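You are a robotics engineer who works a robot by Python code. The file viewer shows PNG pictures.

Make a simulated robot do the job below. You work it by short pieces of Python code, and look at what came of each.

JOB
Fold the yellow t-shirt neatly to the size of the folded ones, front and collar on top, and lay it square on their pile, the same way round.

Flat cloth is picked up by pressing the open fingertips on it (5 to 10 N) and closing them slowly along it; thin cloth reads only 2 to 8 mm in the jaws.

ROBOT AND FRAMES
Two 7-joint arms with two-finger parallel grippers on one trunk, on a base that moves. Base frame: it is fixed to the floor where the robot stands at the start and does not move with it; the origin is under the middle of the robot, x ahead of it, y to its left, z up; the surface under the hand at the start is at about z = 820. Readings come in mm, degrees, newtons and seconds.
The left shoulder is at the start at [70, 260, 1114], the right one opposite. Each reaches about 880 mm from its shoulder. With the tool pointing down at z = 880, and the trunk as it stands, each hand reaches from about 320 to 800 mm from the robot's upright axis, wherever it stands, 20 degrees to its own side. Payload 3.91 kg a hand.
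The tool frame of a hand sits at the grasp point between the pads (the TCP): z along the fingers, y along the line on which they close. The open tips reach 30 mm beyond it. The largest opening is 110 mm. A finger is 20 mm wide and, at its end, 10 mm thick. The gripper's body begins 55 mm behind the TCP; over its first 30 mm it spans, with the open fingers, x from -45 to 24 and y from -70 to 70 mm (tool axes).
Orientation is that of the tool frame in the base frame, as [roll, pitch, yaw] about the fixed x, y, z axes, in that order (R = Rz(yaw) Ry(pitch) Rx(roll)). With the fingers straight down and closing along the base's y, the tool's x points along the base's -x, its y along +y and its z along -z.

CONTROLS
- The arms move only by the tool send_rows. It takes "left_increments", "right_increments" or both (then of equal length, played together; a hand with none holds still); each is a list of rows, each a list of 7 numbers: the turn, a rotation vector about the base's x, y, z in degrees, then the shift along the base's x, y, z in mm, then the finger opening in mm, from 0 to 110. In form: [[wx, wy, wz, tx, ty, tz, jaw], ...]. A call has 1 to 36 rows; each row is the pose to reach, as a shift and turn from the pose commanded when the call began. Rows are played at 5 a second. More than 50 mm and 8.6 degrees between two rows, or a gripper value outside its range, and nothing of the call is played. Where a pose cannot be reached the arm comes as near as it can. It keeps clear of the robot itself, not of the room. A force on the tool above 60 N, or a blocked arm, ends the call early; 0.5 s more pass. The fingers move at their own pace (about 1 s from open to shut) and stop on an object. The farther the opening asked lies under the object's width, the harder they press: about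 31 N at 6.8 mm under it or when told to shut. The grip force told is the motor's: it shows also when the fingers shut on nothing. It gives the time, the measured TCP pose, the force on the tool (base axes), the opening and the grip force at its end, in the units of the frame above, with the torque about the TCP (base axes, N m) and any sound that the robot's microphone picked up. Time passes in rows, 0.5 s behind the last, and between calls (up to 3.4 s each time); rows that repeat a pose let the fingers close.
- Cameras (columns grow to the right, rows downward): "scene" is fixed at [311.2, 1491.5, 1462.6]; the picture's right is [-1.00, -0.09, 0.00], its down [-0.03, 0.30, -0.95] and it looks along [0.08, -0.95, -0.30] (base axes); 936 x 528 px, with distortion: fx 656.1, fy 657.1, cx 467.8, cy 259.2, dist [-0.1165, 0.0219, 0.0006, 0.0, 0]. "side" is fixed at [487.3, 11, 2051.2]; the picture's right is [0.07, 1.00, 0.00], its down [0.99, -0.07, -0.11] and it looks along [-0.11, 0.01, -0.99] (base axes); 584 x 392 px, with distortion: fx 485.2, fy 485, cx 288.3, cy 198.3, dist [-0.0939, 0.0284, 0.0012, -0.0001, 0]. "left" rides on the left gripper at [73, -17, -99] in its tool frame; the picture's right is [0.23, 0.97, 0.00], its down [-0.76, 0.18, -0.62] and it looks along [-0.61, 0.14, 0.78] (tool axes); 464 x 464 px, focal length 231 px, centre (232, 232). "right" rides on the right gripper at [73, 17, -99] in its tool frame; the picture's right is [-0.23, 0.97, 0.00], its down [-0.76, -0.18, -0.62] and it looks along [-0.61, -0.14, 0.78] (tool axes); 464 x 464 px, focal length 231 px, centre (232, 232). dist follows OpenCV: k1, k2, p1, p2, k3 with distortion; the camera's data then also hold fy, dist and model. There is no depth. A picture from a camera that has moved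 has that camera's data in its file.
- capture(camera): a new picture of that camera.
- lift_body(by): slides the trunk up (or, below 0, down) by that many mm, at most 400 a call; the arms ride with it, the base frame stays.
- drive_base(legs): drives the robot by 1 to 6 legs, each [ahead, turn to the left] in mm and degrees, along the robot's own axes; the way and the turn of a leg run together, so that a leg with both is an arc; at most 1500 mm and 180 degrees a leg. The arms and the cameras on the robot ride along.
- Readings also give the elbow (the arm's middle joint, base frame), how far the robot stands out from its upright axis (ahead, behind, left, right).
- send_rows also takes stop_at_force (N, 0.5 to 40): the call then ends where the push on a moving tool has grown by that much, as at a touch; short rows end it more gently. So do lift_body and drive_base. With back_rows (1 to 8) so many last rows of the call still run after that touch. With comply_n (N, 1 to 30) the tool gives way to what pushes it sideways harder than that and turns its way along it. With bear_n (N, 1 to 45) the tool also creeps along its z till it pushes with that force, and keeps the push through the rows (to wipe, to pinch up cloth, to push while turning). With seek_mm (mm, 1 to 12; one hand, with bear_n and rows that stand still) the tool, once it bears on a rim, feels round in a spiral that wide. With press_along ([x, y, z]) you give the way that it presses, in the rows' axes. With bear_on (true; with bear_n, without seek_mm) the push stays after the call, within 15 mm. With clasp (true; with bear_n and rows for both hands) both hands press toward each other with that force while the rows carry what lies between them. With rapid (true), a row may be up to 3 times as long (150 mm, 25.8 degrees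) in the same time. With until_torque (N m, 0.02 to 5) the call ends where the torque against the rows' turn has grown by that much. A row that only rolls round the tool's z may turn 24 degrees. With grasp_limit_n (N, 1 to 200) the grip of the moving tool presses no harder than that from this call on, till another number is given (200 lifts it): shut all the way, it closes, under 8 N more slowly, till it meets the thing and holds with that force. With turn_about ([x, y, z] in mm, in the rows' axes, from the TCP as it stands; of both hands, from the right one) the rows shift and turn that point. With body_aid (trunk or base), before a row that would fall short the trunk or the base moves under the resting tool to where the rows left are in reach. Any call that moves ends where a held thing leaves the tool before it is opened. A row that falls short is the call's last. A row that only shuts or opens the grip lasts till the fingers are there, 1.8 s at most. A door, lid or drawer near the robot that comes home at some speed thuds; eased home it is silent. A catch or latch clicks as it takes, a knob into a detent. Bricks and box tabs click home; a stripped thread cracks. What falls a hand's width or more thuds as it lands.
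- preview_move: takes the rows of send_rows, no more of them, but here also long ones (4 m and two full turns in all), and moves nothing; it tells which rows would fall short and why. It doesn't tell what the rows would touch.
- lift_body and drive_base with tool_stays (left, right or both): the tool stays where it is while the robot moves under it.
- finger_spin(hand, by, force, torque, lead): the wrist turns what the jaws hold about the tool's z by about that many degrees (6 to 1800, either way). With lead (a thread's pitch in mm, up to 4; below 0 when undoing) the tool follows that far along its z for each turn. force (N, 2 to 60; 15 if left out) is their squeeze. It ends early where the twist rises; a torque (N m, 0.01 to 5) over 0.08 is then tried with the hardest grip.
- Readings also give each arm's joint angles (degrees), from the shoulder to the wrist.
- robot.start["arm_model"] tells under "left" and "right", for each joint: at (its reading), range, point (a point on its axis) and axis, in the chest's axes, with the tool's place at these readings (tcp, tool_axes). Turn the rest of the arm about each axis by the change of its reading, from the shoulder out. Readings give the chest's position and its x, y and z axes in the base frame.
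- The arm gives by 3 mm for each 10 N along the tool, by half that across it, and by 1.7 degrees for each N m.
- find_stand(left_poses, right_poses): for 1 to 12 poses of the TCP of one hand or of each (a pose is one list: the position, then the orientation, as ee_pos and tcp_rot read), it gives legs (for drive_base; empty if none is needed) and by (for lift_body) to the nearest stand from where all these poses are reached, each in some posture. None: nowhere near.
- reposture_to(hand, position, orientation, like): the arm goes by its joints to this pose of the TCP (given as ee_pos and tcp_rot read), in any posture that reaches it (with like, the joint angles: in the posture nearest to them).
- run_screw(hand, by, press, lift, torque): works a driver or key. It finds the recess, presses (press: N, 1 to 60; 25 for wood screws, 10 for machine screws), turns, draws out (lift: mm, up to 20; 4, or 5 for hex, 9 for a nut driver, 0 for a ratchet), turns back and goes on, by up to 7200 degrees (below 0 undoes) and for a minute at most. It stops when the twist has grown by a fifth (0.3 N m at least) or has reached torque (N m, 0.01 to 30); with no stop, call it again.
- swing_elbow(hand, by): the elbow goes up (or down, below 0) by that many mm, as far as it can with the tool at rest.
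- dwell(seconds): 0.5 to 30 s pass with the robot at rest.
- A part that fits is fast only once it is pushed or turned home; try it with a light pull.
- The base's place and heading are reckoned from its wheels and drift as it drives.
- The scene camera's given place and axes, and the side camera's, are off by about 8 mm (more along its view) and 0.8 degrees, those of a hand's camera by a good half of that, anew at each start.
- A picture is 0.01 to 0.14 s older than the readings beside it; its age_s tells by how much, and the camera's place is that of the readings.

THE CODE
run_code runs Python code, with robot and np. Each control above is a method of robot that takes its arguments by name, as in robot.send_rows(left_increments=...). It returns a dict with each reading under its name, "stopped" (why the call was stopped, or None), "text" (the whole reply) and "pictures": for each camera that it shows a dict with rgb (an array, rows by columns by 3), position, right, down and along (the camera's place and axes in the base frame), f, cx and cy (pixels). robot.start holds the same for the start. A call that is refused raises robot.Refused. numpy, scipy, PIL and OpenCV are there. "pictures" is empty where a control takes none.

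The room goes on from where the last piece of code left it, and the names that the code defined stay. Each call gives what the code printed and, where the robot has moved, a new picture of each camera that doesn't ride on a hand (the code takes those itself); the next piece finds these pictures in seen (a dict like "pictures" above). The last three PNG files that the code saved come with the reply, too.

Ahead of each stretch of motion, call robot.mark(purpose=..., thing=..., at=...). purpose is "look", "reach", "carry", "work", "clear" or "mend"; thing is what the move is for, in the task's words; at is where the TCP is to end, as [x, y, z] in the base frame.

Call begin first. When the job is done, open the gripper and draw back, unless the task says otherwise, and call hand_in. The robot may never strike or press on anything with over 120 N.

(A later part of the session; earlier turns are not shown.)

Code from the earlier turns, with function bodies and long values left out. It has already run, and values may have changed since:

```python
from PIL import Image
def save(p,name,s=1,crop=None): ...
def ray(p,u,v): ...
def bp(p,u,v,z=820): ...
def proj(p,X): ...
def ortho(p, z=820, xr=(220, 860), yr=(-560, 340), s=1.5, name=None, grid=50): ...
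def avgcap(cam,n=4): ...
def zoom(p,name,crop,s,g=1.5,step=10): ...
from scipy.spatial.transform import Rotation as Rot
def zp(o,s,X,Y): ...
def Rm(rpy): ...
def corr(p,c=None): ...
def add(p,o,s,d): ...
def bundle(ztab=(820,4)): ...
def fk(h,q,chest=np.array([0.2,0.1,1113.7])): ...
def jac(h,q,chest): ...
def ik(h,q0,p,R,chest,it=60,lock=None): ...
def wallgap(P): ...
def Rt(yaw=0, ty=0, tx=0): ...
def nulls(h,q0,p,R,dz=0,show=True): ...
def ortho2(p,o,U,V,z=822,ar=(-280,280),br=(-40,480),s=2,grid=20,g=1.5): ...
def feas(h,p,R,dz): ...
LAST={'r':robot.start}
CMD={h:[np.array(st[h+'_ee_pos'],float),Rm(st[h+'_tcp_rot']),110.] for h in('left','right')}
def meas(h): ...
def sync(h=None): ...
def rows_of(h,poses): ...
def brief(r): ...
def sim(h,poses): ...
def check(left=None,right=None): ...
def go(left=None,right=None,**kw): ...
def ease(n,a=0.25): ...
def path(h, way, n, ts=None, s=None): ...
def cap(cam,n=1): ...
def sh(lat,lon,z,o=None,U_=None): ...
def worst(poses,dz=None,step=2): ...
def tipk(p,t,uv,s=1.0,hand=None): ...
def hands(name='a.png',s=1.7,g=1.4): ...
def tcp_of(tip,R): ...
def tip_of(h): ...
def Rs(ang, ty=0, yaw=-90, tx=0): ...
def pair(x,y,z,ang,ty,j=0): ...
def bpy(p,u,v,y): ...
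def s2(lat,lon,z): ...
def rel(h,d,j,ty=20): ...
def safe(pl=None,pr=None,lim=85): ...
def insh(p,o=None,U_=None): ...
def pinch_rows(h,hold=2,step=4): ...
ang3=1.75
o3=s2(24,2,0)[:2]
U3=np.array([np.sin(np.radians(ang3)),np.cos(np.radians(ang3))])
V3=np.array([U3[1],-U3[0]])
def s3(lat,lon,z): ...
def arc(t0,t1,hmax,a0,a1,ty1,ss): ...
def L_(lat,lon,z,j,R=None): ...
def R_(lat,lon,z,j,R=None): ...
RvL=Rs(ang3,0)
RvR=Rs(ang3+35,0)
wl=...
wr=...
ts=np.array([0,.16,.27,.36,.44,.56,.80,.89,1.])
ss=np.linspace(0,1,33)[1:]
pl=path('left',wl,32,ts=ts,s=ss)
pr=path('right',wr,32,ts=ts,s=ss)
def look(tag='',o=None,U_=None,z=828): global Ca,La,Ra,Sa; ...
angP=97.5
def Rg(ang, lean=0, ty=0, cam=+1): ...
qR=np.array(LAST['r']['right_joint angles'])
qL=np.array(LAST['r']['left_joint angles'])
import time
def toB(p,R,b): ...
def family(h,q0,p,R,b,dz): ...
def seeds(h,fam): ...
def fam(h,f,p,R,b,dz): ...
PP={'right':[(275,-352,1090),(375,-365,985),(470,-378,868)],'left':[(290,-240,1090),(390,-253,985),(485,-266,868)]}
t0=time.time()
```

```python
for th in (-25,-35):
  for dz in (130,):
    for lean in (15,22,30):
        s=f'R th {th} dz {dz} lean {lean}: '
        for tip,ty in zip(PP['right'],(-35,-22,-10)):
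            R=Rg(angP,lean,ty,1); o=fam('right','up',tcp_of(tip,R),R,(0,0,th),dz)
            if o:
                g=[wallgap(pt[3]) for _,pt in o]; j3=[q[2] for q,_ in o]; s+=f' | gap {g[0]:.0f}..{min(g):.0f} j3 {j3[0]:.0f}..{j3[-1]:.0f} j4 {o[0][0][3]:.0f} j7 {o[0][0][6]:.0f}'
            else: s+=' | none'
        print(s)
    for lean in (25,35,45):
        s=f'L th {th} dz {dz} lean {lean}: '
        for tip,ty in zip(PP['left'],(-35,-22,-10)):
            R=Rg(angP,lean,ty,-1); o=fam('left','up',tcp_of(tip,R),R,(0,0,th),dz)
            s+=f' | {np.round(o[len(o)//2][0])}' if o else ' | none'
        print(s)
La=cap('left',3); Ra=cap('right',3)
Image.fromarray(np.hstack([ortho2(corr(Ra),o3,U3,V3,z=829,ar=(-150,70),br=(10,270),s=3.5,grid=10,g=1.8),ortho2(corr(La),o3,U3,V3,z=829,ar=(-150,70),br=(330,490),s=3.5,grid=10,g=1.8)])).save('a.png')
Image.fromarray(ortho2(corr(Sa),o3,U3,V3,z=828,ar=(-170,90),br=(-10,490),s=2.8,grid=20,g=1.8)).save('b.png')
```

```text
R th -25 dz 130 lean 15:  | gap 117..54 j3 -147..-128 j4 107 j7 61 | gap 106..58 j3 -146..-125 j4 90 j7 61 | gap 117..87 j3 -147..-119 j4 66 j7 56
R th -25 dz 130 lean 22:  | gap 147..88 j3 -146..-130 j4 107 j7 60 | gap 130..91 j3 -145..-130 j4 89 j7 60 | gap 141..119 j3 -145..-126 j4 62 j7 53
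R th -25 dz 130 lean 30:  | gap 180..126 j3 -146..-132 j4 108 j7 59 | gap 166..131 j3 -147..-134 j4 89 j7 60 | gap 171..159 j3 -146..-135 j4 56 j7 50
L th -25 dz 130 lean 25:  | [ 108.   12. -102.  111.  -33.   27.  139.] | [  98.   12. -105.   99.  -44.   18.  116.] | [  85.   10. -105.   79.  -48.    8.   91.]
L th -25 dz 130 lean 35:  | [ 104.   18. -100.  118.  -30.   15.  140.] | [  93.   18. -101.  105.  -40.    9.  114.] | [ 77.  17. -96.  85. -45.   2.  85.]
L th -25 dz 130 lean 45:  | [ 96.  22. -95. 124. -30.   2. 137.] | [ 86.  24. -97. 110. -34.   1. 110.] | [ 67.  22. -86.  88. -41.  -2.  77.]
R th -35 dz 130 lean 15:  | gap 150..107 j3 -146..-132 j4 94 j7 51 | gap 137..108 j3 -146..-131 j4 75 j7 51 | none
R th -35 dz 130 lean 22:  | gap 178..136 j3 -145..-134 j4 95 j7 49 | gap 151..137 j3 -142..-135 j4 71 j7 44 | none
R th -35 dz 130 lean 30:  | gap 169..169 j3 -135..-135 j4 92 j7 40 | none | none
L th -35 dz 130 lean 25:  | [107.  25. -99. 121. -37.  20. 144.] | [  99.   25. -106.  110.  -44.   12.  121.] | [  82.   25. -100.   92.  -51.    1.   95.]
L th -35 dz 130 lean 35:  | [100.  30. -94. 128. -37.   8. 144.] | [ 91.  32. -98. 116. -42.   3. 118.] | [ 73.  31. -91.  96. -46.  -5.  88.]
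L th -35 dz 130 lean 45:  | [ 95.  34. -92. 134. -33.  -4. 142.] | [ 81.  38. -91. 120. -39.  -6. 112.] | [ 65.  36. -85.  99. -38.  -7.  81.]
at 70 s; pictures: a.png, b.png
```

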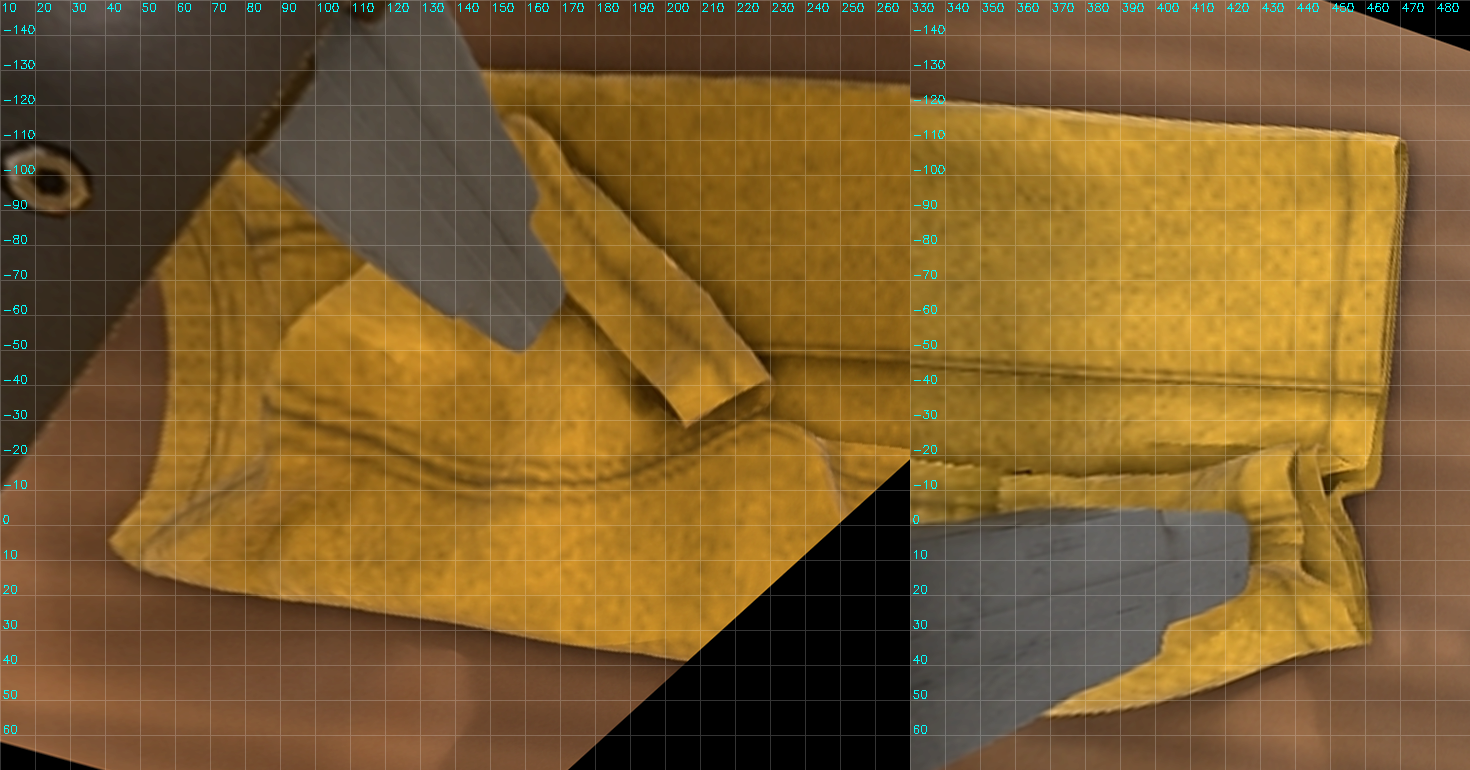

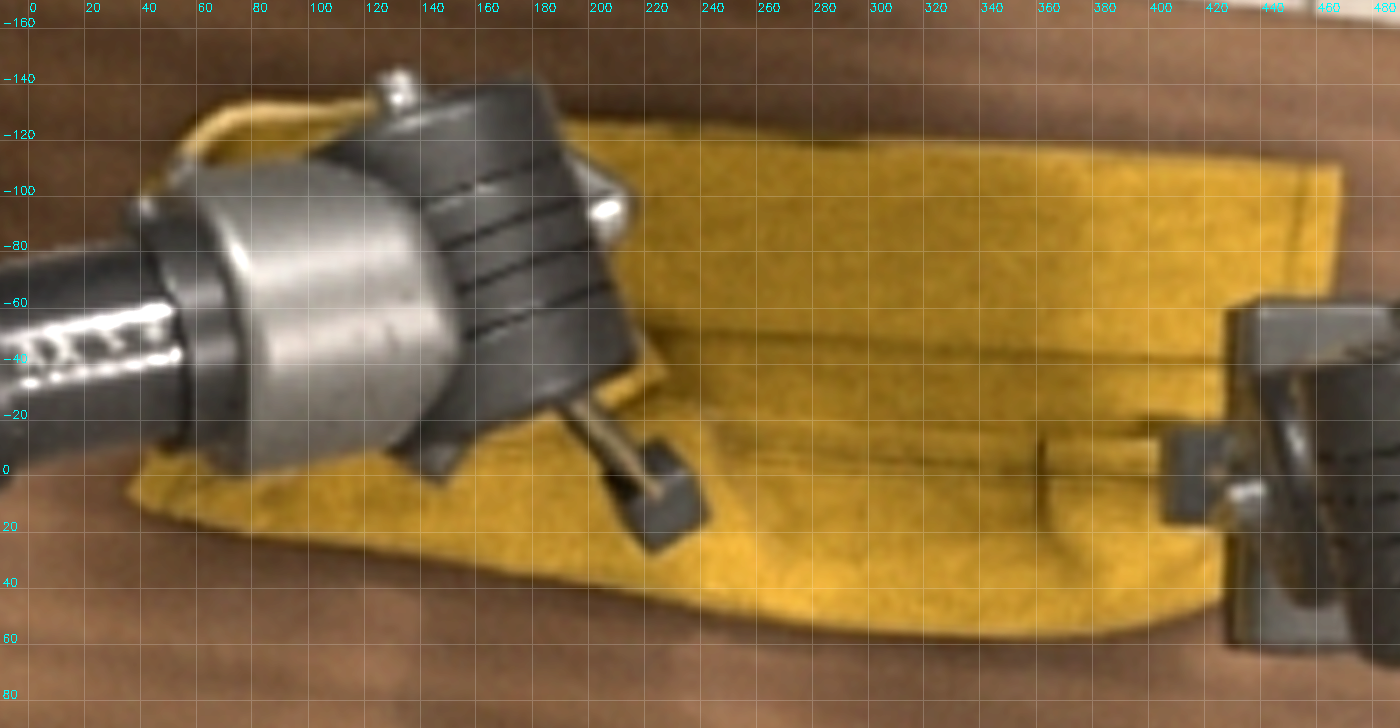

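```python
ang4=4.95; U4=np.array([np.sin(np.radians(ang4)),np.cos(np.radians(ang4))]); V4=np.array([U4[1],-U4[0]])
Eh=s3(-110,468,0)[:2]; o4=Eh+84*V4-450*U4
def s4(lat,lon,z): return sh(lat,lon,z,o4,U4)
R4_=Rs(ang4,0)
tg={'left':s4(-58,435,880),'right':s4(-58,58,880)}; print(tg)
pl=path('left',[((CMD['left'][0]+tg['left'])/2+[0,0,8],R4_,26),(tg['left'],R4_,40)],9)
pr=path('right',[((CMD['right'][0]+tg['right'])/2+[0,0,10],Rs(20,0),26),(tg['right'],R4_,40)],9)
if safe(pl,pr):
    robot.mark(purpose='mend',thing='yellow t-shirt: take it by the first fold to redo the second',at=[float(v) for v in tg['right']])
    r=go(pl,pr)
    La,Ra=hands()
    Image.fromarray(np.hstack([ortho2(corr(Ra),o4,U4,V4,z=828,ar=(-110,70),br=(-20,160),s=4,grid=10,g=1.8),ortho2(corr(La),o4,U4,V4,z=828,ar=(-110,70),br=(320,500),s=4,grid=10,g=1.8)])).save('b.png')
```

```text
{'left': array([371.52739514, 260.56860279, 880.        ]), 'right': array([ 338.99743524, -115.02532915,  880.        ])}
left rows 9 max step 12.6 deg 0.9 ik err 0.1 end q [  94.   38. -122.  131.  -65.  -16.   84.] min gap elbow 909
right rows 9 max step 15.5 deg 4.6 ik err 0.1 end q [  93.   10. -119.  130.  -65.  -16.  -59.] min gap elbow 184
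every row is in reach
worst gap 158
t 72.0 stopped: None
  left [371.3, 260.8, 879.4] [179.6, 0.1, 85.4] F [-0.4, -0.4, 0.1] open 40.0 g 0.1 q [  93.   38. -123.  130.  -64.  -18.   83.] elb [386.0, 470.0, 1250.0]
  right [338.5, -115.8, 879.1] [179.7, 0.0, 84.9] F [0.0, 0.2, 0.1] open 39.5 g 0.0 q [  92.    9. -120.  130.  -65.  -17.  -59.] elb [448.0, -295.0, 1248.0]
  gap 185 chest [0.3, 0.5, 1249.0] out [520.0, 280.0, 550.0, 380.0]
   left joints allow a turn about the tool's z of : [250.0, -80.0]
   right joints allow a turn about the tool's z of : [230.0, -110.0]
at 72 s; pictures: scene, side, a.png, b.png
```

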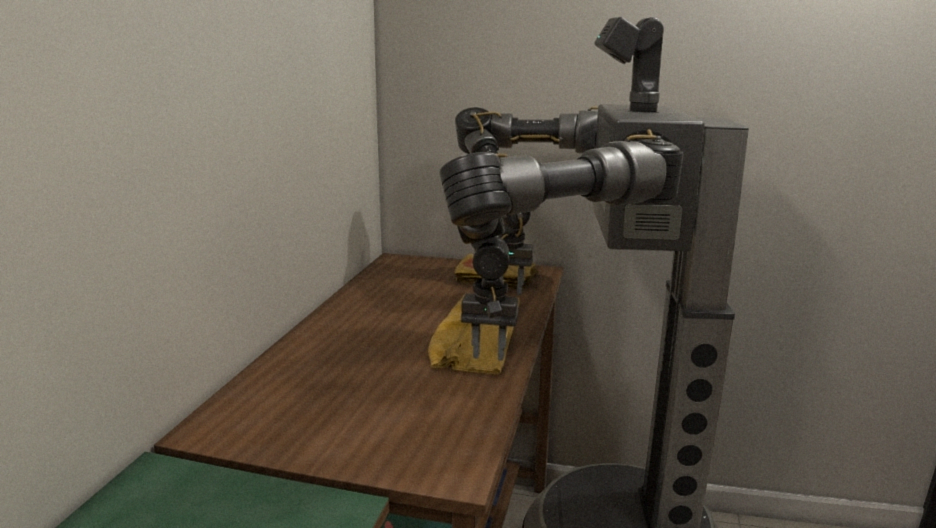

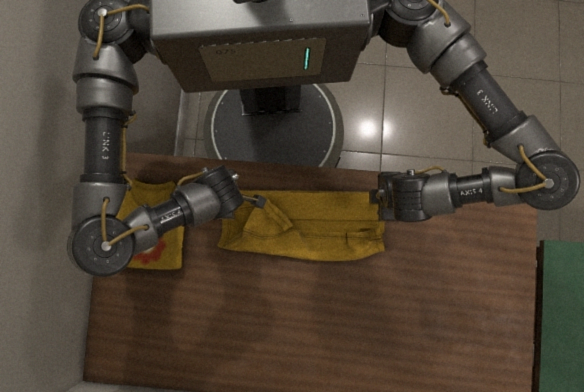

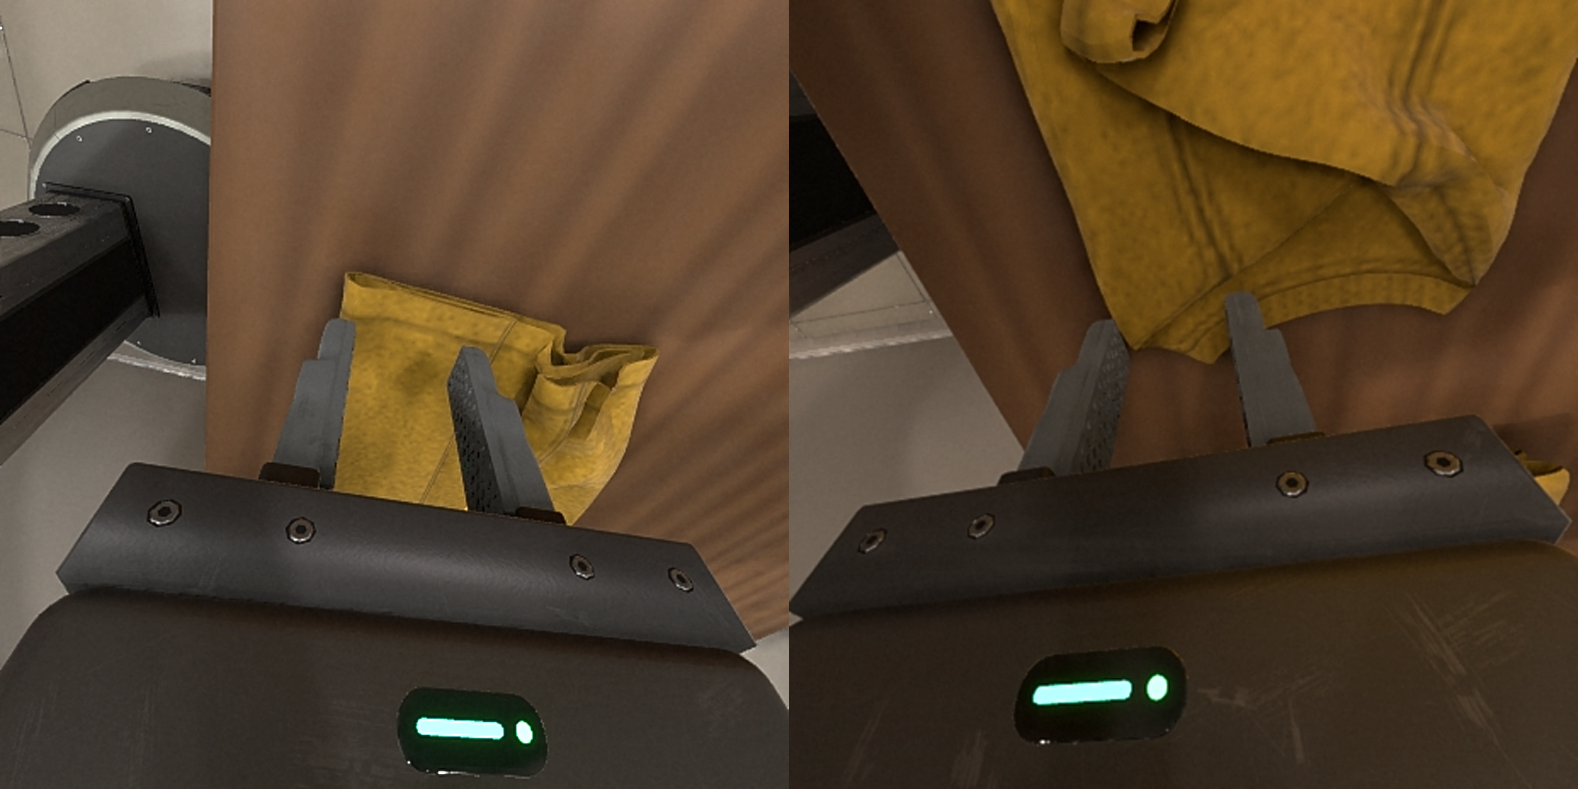

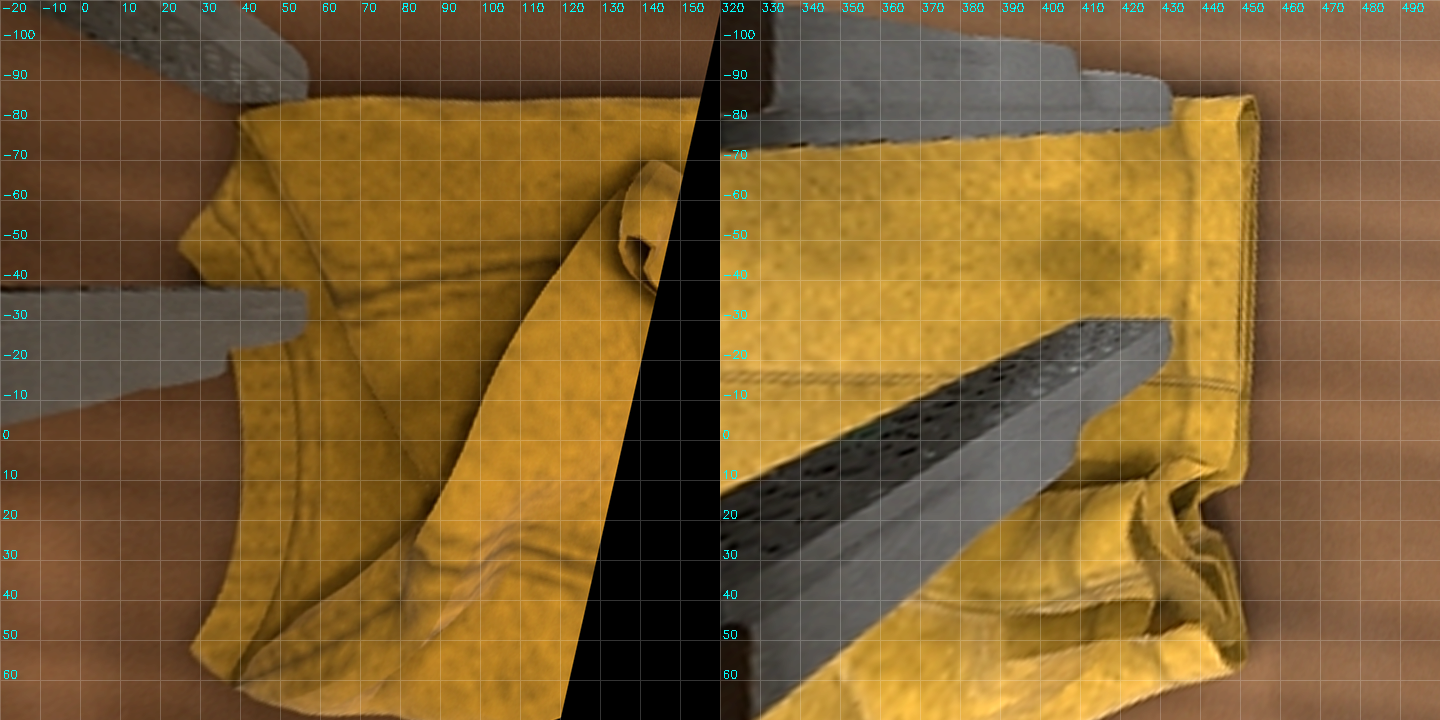

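```python
gL=s4(-58,436,859); gR=s4(-58,75,859)
robot.mark(purpose='mend',thing='yellow t-shirt: pinch the first fold at shoulder and hem',at=[float(v) for v in gR-[0,0,4]])
r=go(path('left',[(gL,R4_,41)],5),path('right',[(gR+[0,-2,10],R4_,41),(gR,R4_,41)],5))
r=go(pinch_rows('left',3),pinch_rows('right',3),bear_n=8)
La,Ra=hands()
zoom(cap('left',3),'b.png',(190,150,330,250),9,1.8)
zoom(cap('side',4),'c.png',(190,165,400,285),6,1.9,step=0)
```

```text
t 73.3 stopped: None
  left [371.0, 261.7, 858.2] [179.6, 0.1, 85.3] F [-0.8, 0.2, 0.5] open 40.0 g 0.1 q [  90.   38. -123.  128.  -63.  -20.   81.] elb [386.0, 470.0, 1232.0]
  right [340.0, -99.2, 858.2] [179.7, 0.0, 84.9] F [-0.1, 0.1, 0.1] open 39.5 g 0.0 q [  89.    7. -121.  125.  -64.  -18.  -60.] elb [449.0, -279.0, 1227.0]
  gap 201 chest [0.2, 0.1, 1249.0] out [520.0, 280.0, 550.0, 360.0]
   left joints allow a turn about the tool's z of : [250.0, -90.0]
   right joints allow a turn about the tool's z of : [230.0, -110.0]
t 82.8 stopped: None
  left [371.1, 260.8, 854.3] [179.5, -0.1, 85.0] F [-0.8, 0.6, 8.3] open 6.2 g 9.0 q [  89.   37. -123.  127.  -63.  -20.   80.] elb [387.0, 469.0, 1228.0]
  right [339.7, -98.9, 854.2] [179.7, -0.1, 84.7] F [-0.2, 1.3, 7.8] open 6.8 g 13.0 q [  88.    7. -121.  124.  -64.  -19.  -61.] elb [448.0, -280.0, 1223.0]
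  gap 200 chest [-1.0, 0.0, 1249.1] out [520.0, 280.0, 550.0, 360.0]
   left_mean force : [-0.76, 0.39, 7.73]
   right_mean force : [-0.13, 0.7, 7.5]
   left joints allow a turn about the tool's z of : [250.0, -90.0]
   right joints allow a turn about the tool's z of : [230.0, -110.0]
at 83 s; pictures: scene, side, a.png, b.png, c.png
```

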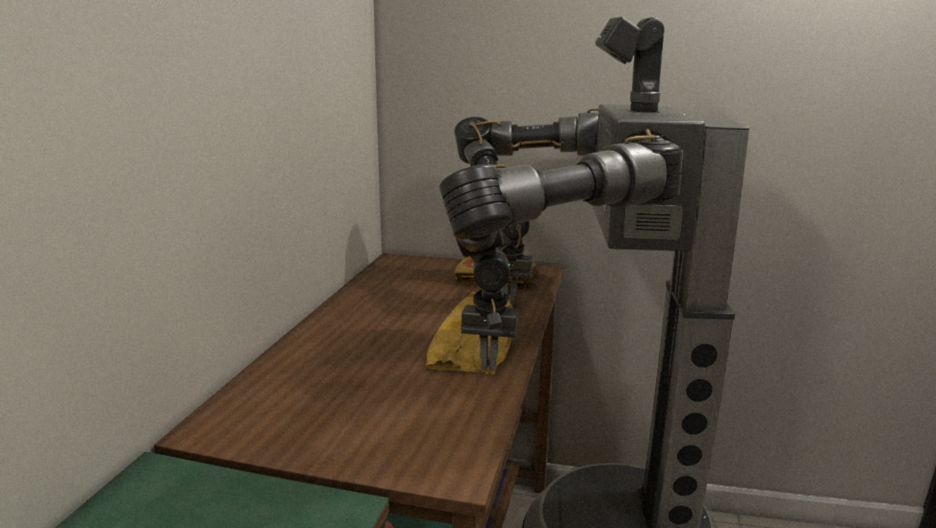

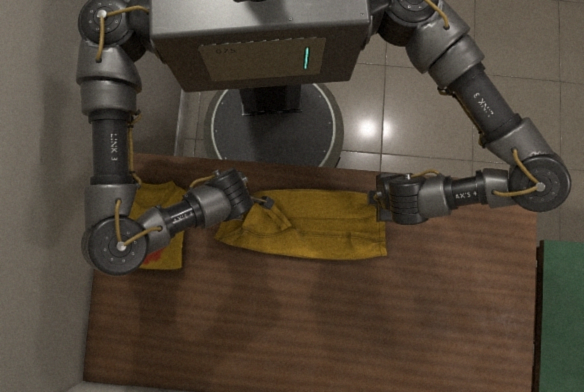

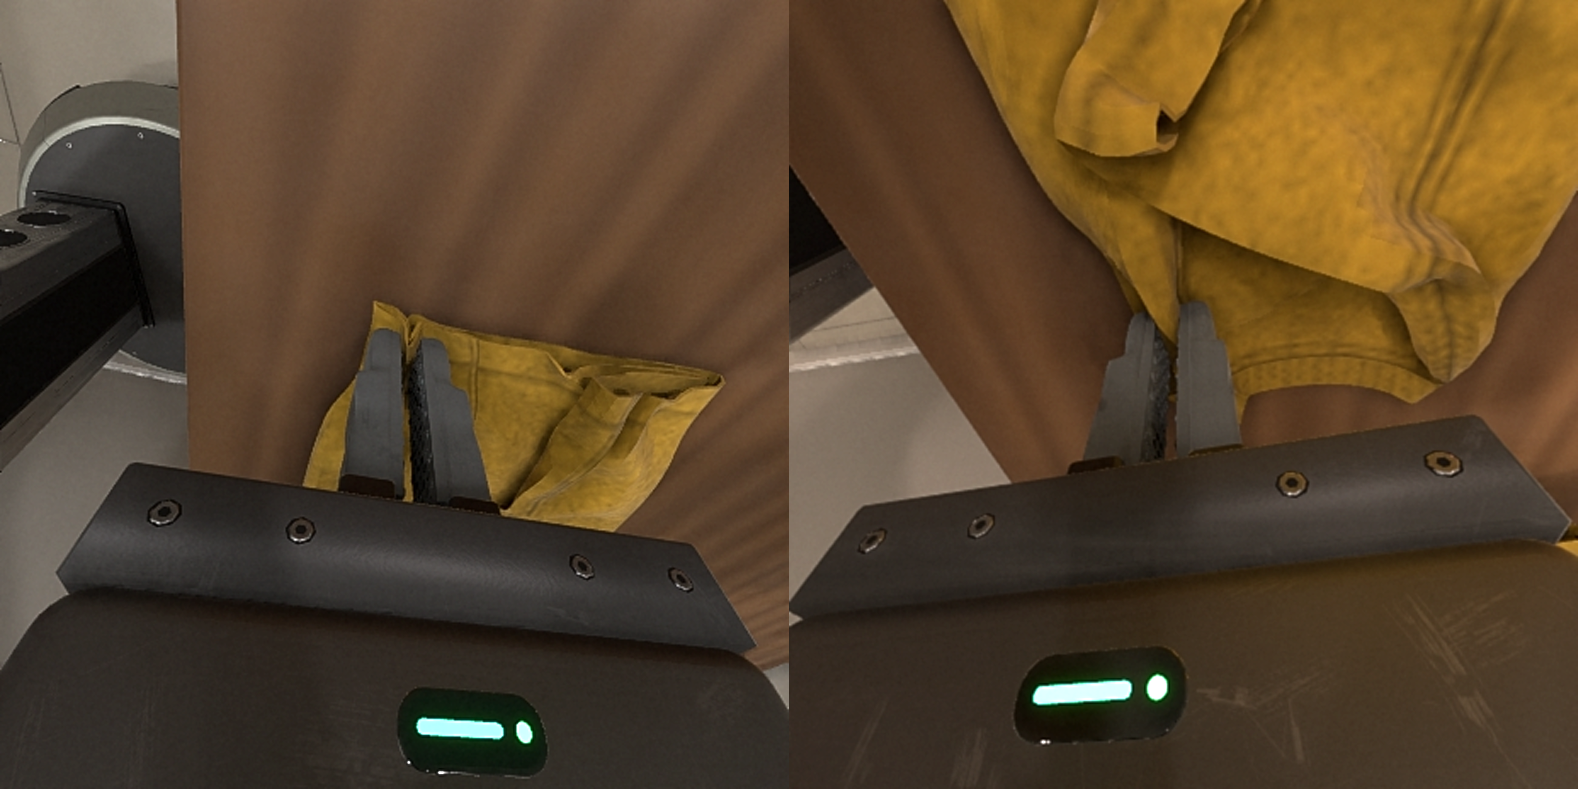

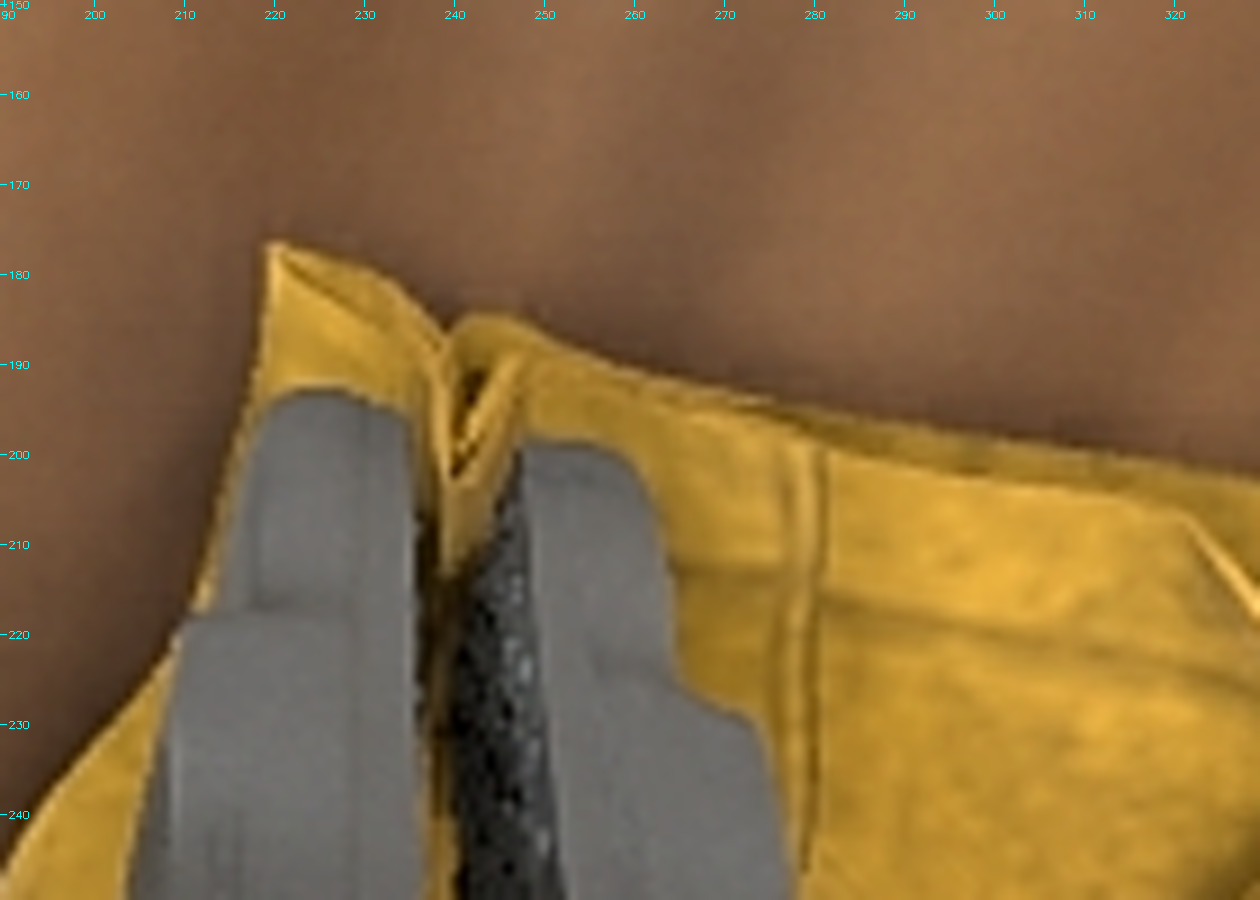

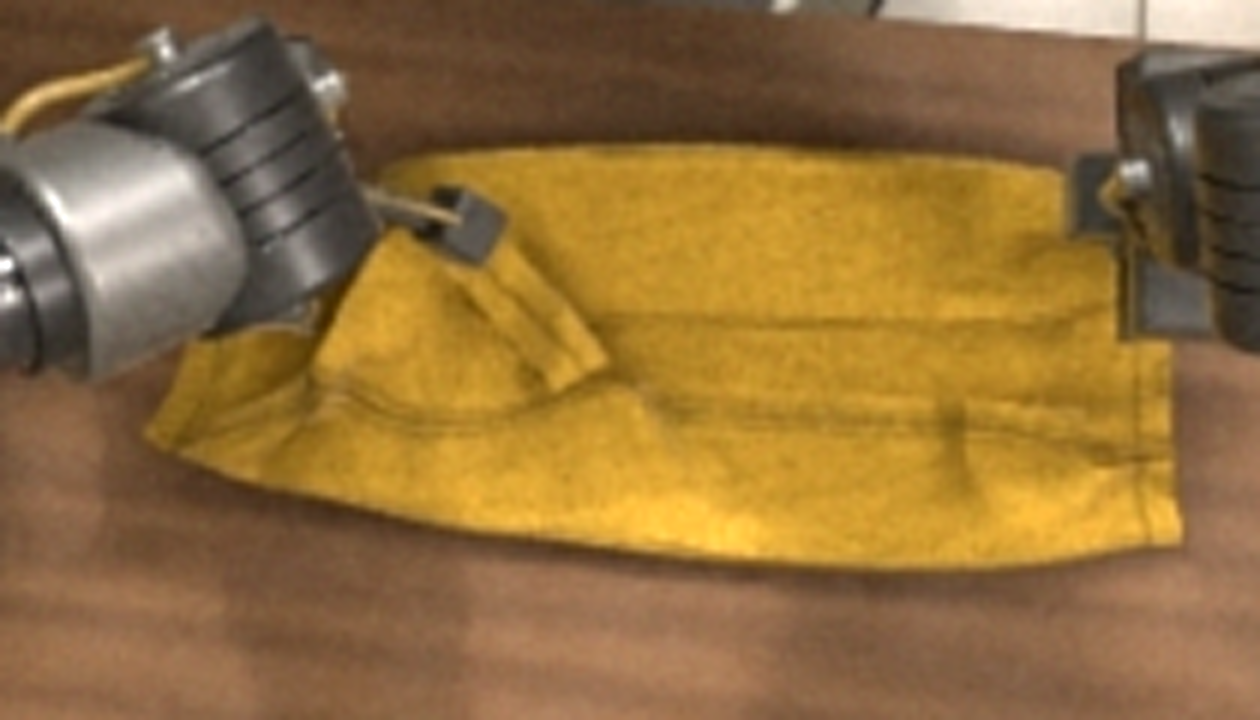

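```python
sync()
def pair2(c,z,ang,ty,sep,j=0):
    R=Rs(ang,ty); u=np.array([np.sin(np.radians(ang)),np.cos(np.radians(ang)),0]); t=np.array([c[0],c[1],z],float)
    return (tcp_of(t+sep/2*u,R),R,j),(tcp_of(t-sep/2*u,R),R,j)
c0=(tip_of('left')+tip_of('right'))/2; sep0=np.linalg.norm(tip_of('left')-tip_of('right')); print(c0,sep0)
W=[pair2(c0+[6,0,0],880,5,0,sep0+4),pair2((395,85),990,6,0,sep0+10),pair2((450,88),1110,8,0,sep0+13),pair2((490,90),1185,10,0,sep0+14)]
pl=path('left',[w[0] for w in W],26); pr=path('right',[w[1] for w in W],26)
if safe(pl,pr):
    robot.mark(purpose='mend',thing='yellow t-shirt: hang it by the first fold so the second side falls open',at=[float(v) for v in pr[-1][0]])
    r=go(pl,pr)
    La,Ra=hands(); zoom(cap('scene',3),'c.png',(330,110,570,390),4,1.6)
```

```text
[355.61330347  80.9834837  824.25082246] 361.0687608781863
left rows 26 max step 18.7 deg 0.4 ik err 0.1 end q [ 133.   30. -117.   95.  -84.   35.   48.] min gap elbow 883
right rows 26 max step 18.0 deg 0.4 ik err 0.1 end q [ 131.   14. -104.  105.  -76.   38.  -79.] min gap elbow 138
every row is in reach
worst gap 136
t 88.6 stopped: None
  left [523.0, 275.4, 1212.2] [180.0, 0.2, 80.5] F [-0.7, -0.8, -0.2] open 6.0 g 8.4 q [ 138.   28. -127.   97.  -74.   39.   52.] elb [316.0, 416.0, 1492.0]
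  right [457.5, -94.8, 1211.8] [-179.7, 0.1, 80.0] F [0.1, 0.9, -0.4] open 6.5 g 11.9 q [ 136.   13. -111.  106.  -68.   40.  -77.] elb [340.9, -317.0, 1508.0]
  gap 148 chest [0.2, 0.3, 1248.5] out [580.0, 280.0, 500.0, 380.0]
   left joints allow a turn about the tool's z of : [230.0, -120.0]
   right joints allow a turn about the tool's z of : [250.0, -100.0]
at 90 s; pictures: scene, side, a.png, c.png
```

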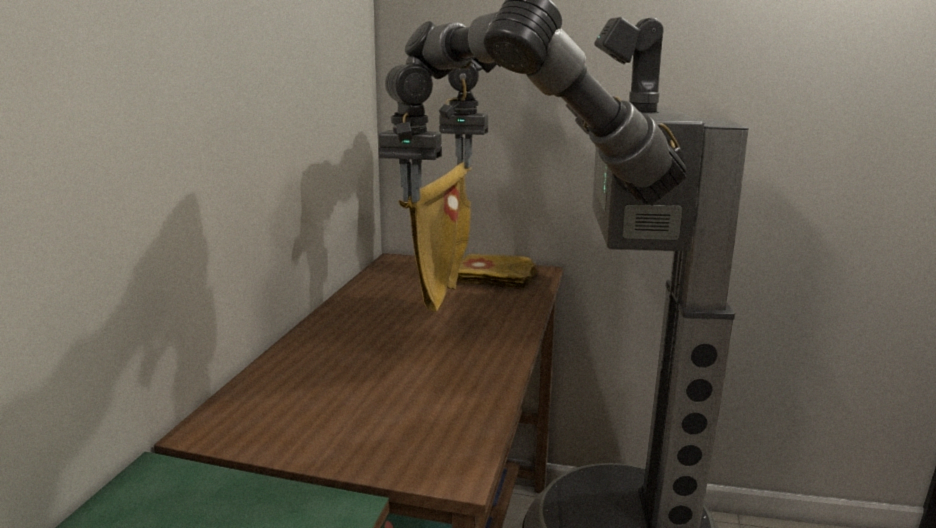

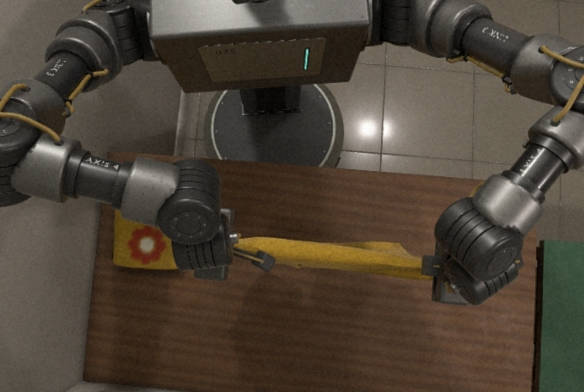

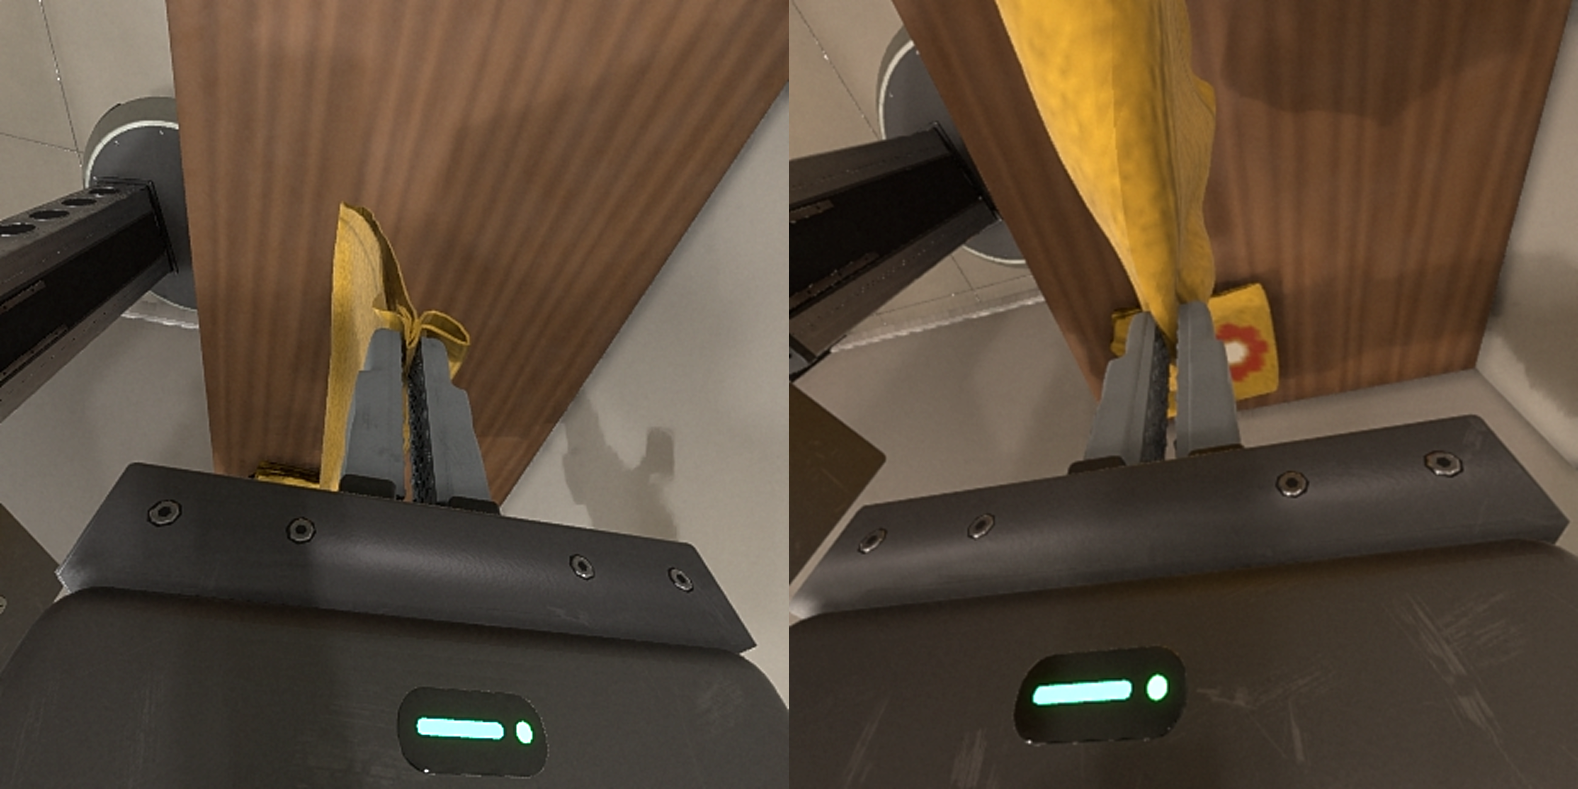

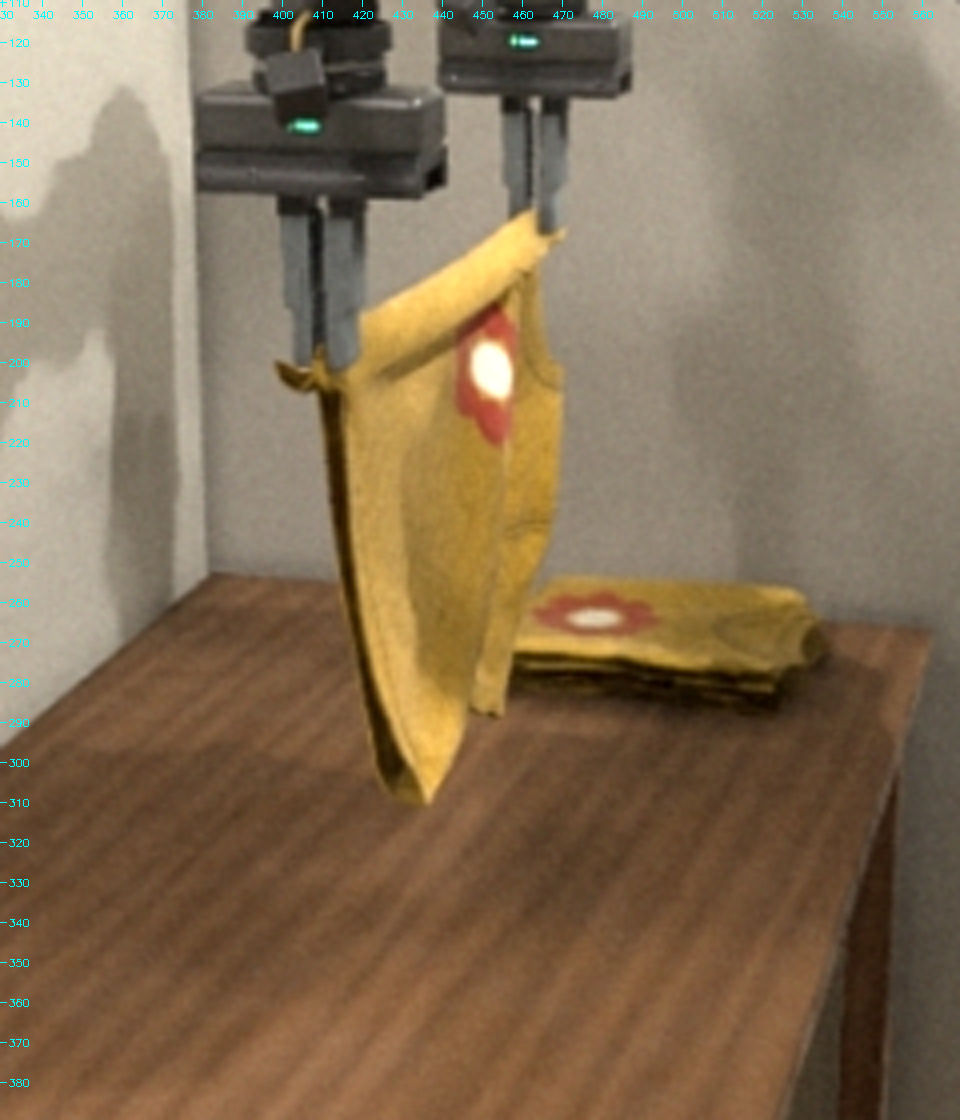

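```python
Ca=cap('scene',8); zoom(Ca,'a.png',(400,190,490,320),9,2.0)
Sa=cap('side',6); zoom(Sa,'b.png',(220,215,450,300),6,2.0)
La=cap('left',3); zoom(La,'c.png',(160,100,300,300),5,1.8)
cC=corr(Ca); print(bpy(cC,452,288,-30),bpy(cC,435,310,280))
```

```text
[481.08926966 -30.         888.06089933] [480.80146857 280.         956.81820919]
at 90 s; pictures: a.png, b.png, c.png
```

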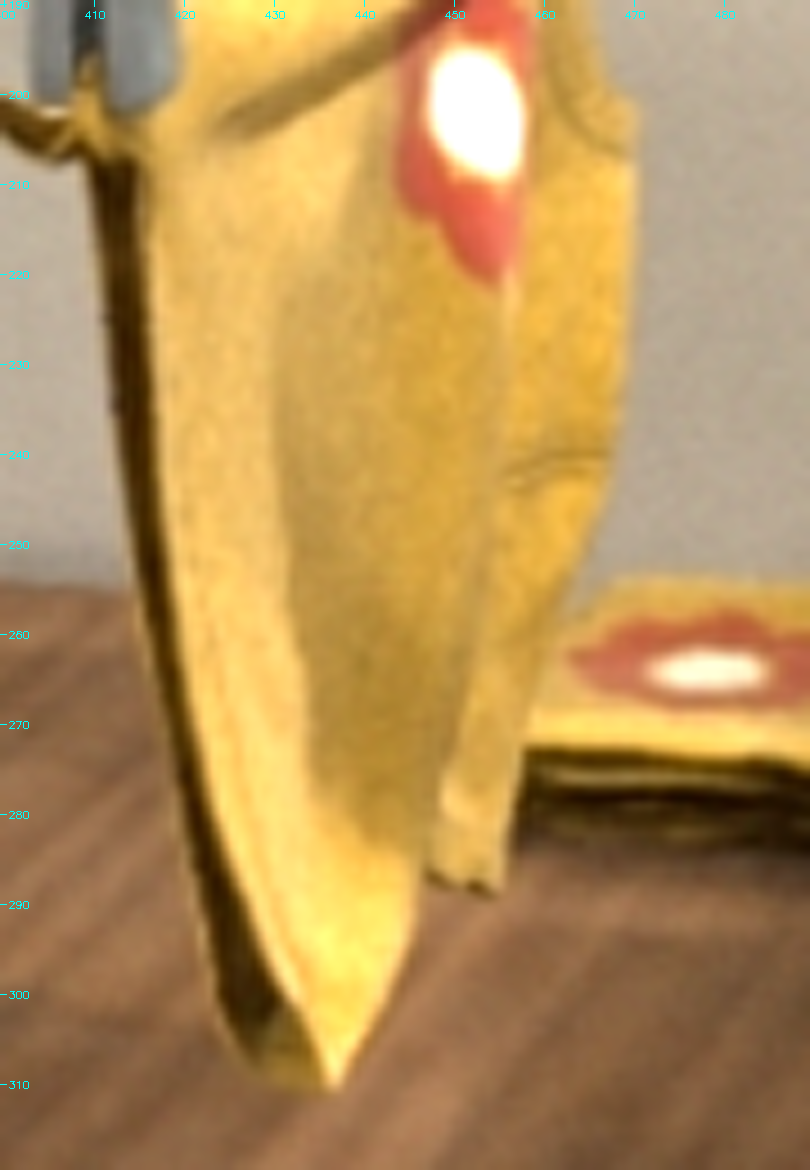

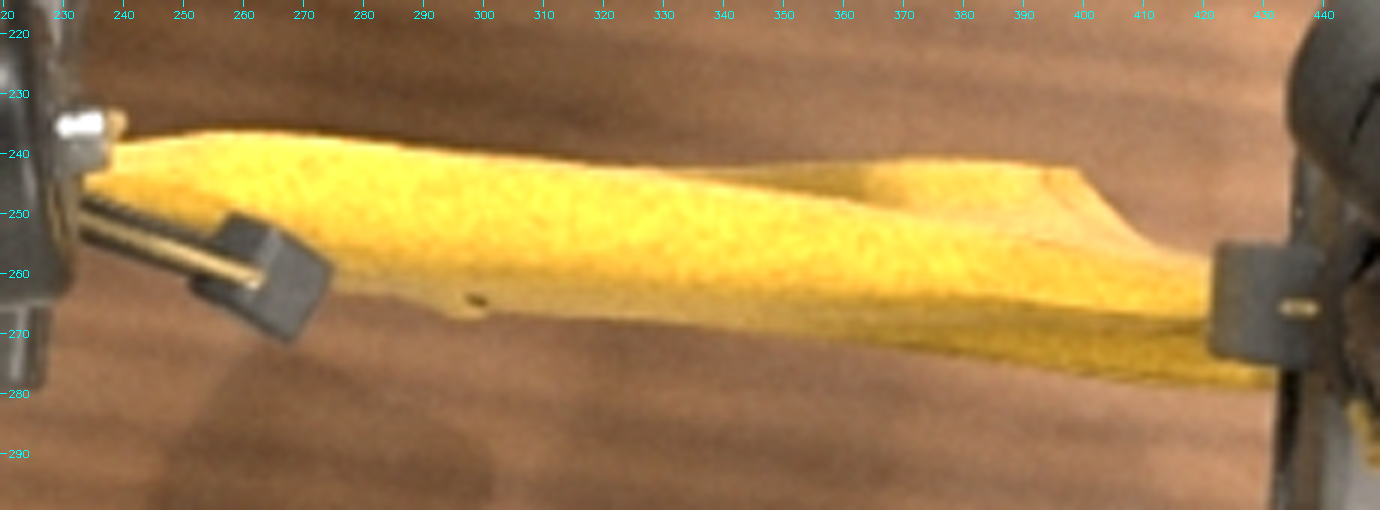

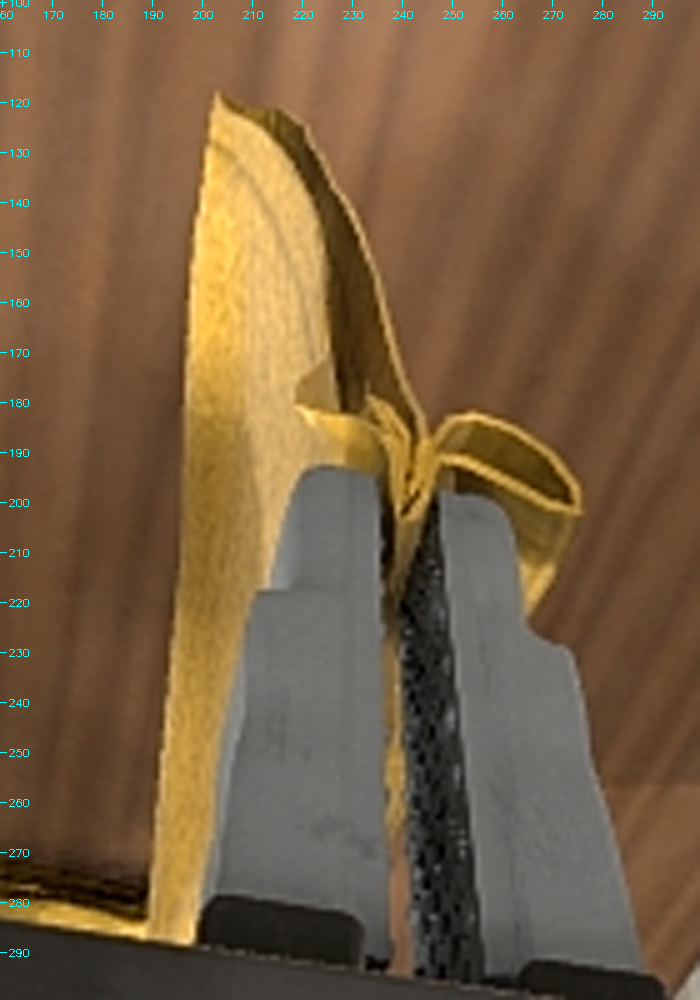

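```python
sep=sep0+14
W=[pair2((400,90),1168,8,-12,sep),pair2((318,90),1135,6,-25,sep),pair2((365,90),1100,6,-22,sep),pair2((470,90),1008,6,-14,sep),pair2((580,90),897,6,-7,sep),pair2((638,90),837,6,-4,sep)]
ts=np.array([0,.13,.29,.41,.62,.85,1.]); ss=ease(36,.1)
pl=path('left',[w[0] for w in W],36,ts=ts,s=ss); pr=path('right',[w[1] for w in W],36,ts=ts,s=ss)
if safe(pl,pr):
    robot.mark(purpose='mend',thing='yellow t-shirt: lay it front up with the rumpled side open',at=[float(v) for v in pr[-1][0]])
    r=go(pl,pr)
    La,Ra=hands(); Sa=cap('side',6)
    ortho(corr(Sa),z=824,xr=(280,700),yr=(-200,340),s=2.5,name='b.png',grid=20)
    zoom(cap('scene',3),'c.png',(330,220,570,390),5,1.6)
```

```text
left rows 36 max step 21.3 deg 2.8 ik err 0.1 end q [  91.   10. -142.   47.  -52.   36.   42.] min gap elbow 779
right rows 36 max step 20.6 deg 2.8 ik err 0.1 end q [  93.   -4. -137.   55.  -51.   31. -106.] min gap elbow 106
every row is in reach
worst gap 106
t 97.2 stopped: None
  left [660.0, 276.8, 864.3] [-175.7, 0.3, 84.1] F [-1.0, -0.9, 0.1] open 4.7 g 31.7 q [  88.   10. -132.   39.  -63.   32.   31.] elb [446.0, 300.0, 1211.0]
  right [620.4, -97.1, 863.4] [-175.7, 0.1, 84.3] F [0.0, 0.4, 1.0] open 6.2 g 11.7 q [  90.   -3. -129.   51.  -60.   27. -114.] elb [446.0, -215.0, 1226.0]
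  gap 264 chest [0.2, 0.3, 1247.6] out [730.0, 280.0, 380.0, 320.0]
   left joints allow a turn about the tool's z of : [210.0, -160.0]
   right joints allow a turn about the tool's z of : [310.0, -70.0]
at 97 s; pictures: scene, side, a.png, b.png, c.png
```

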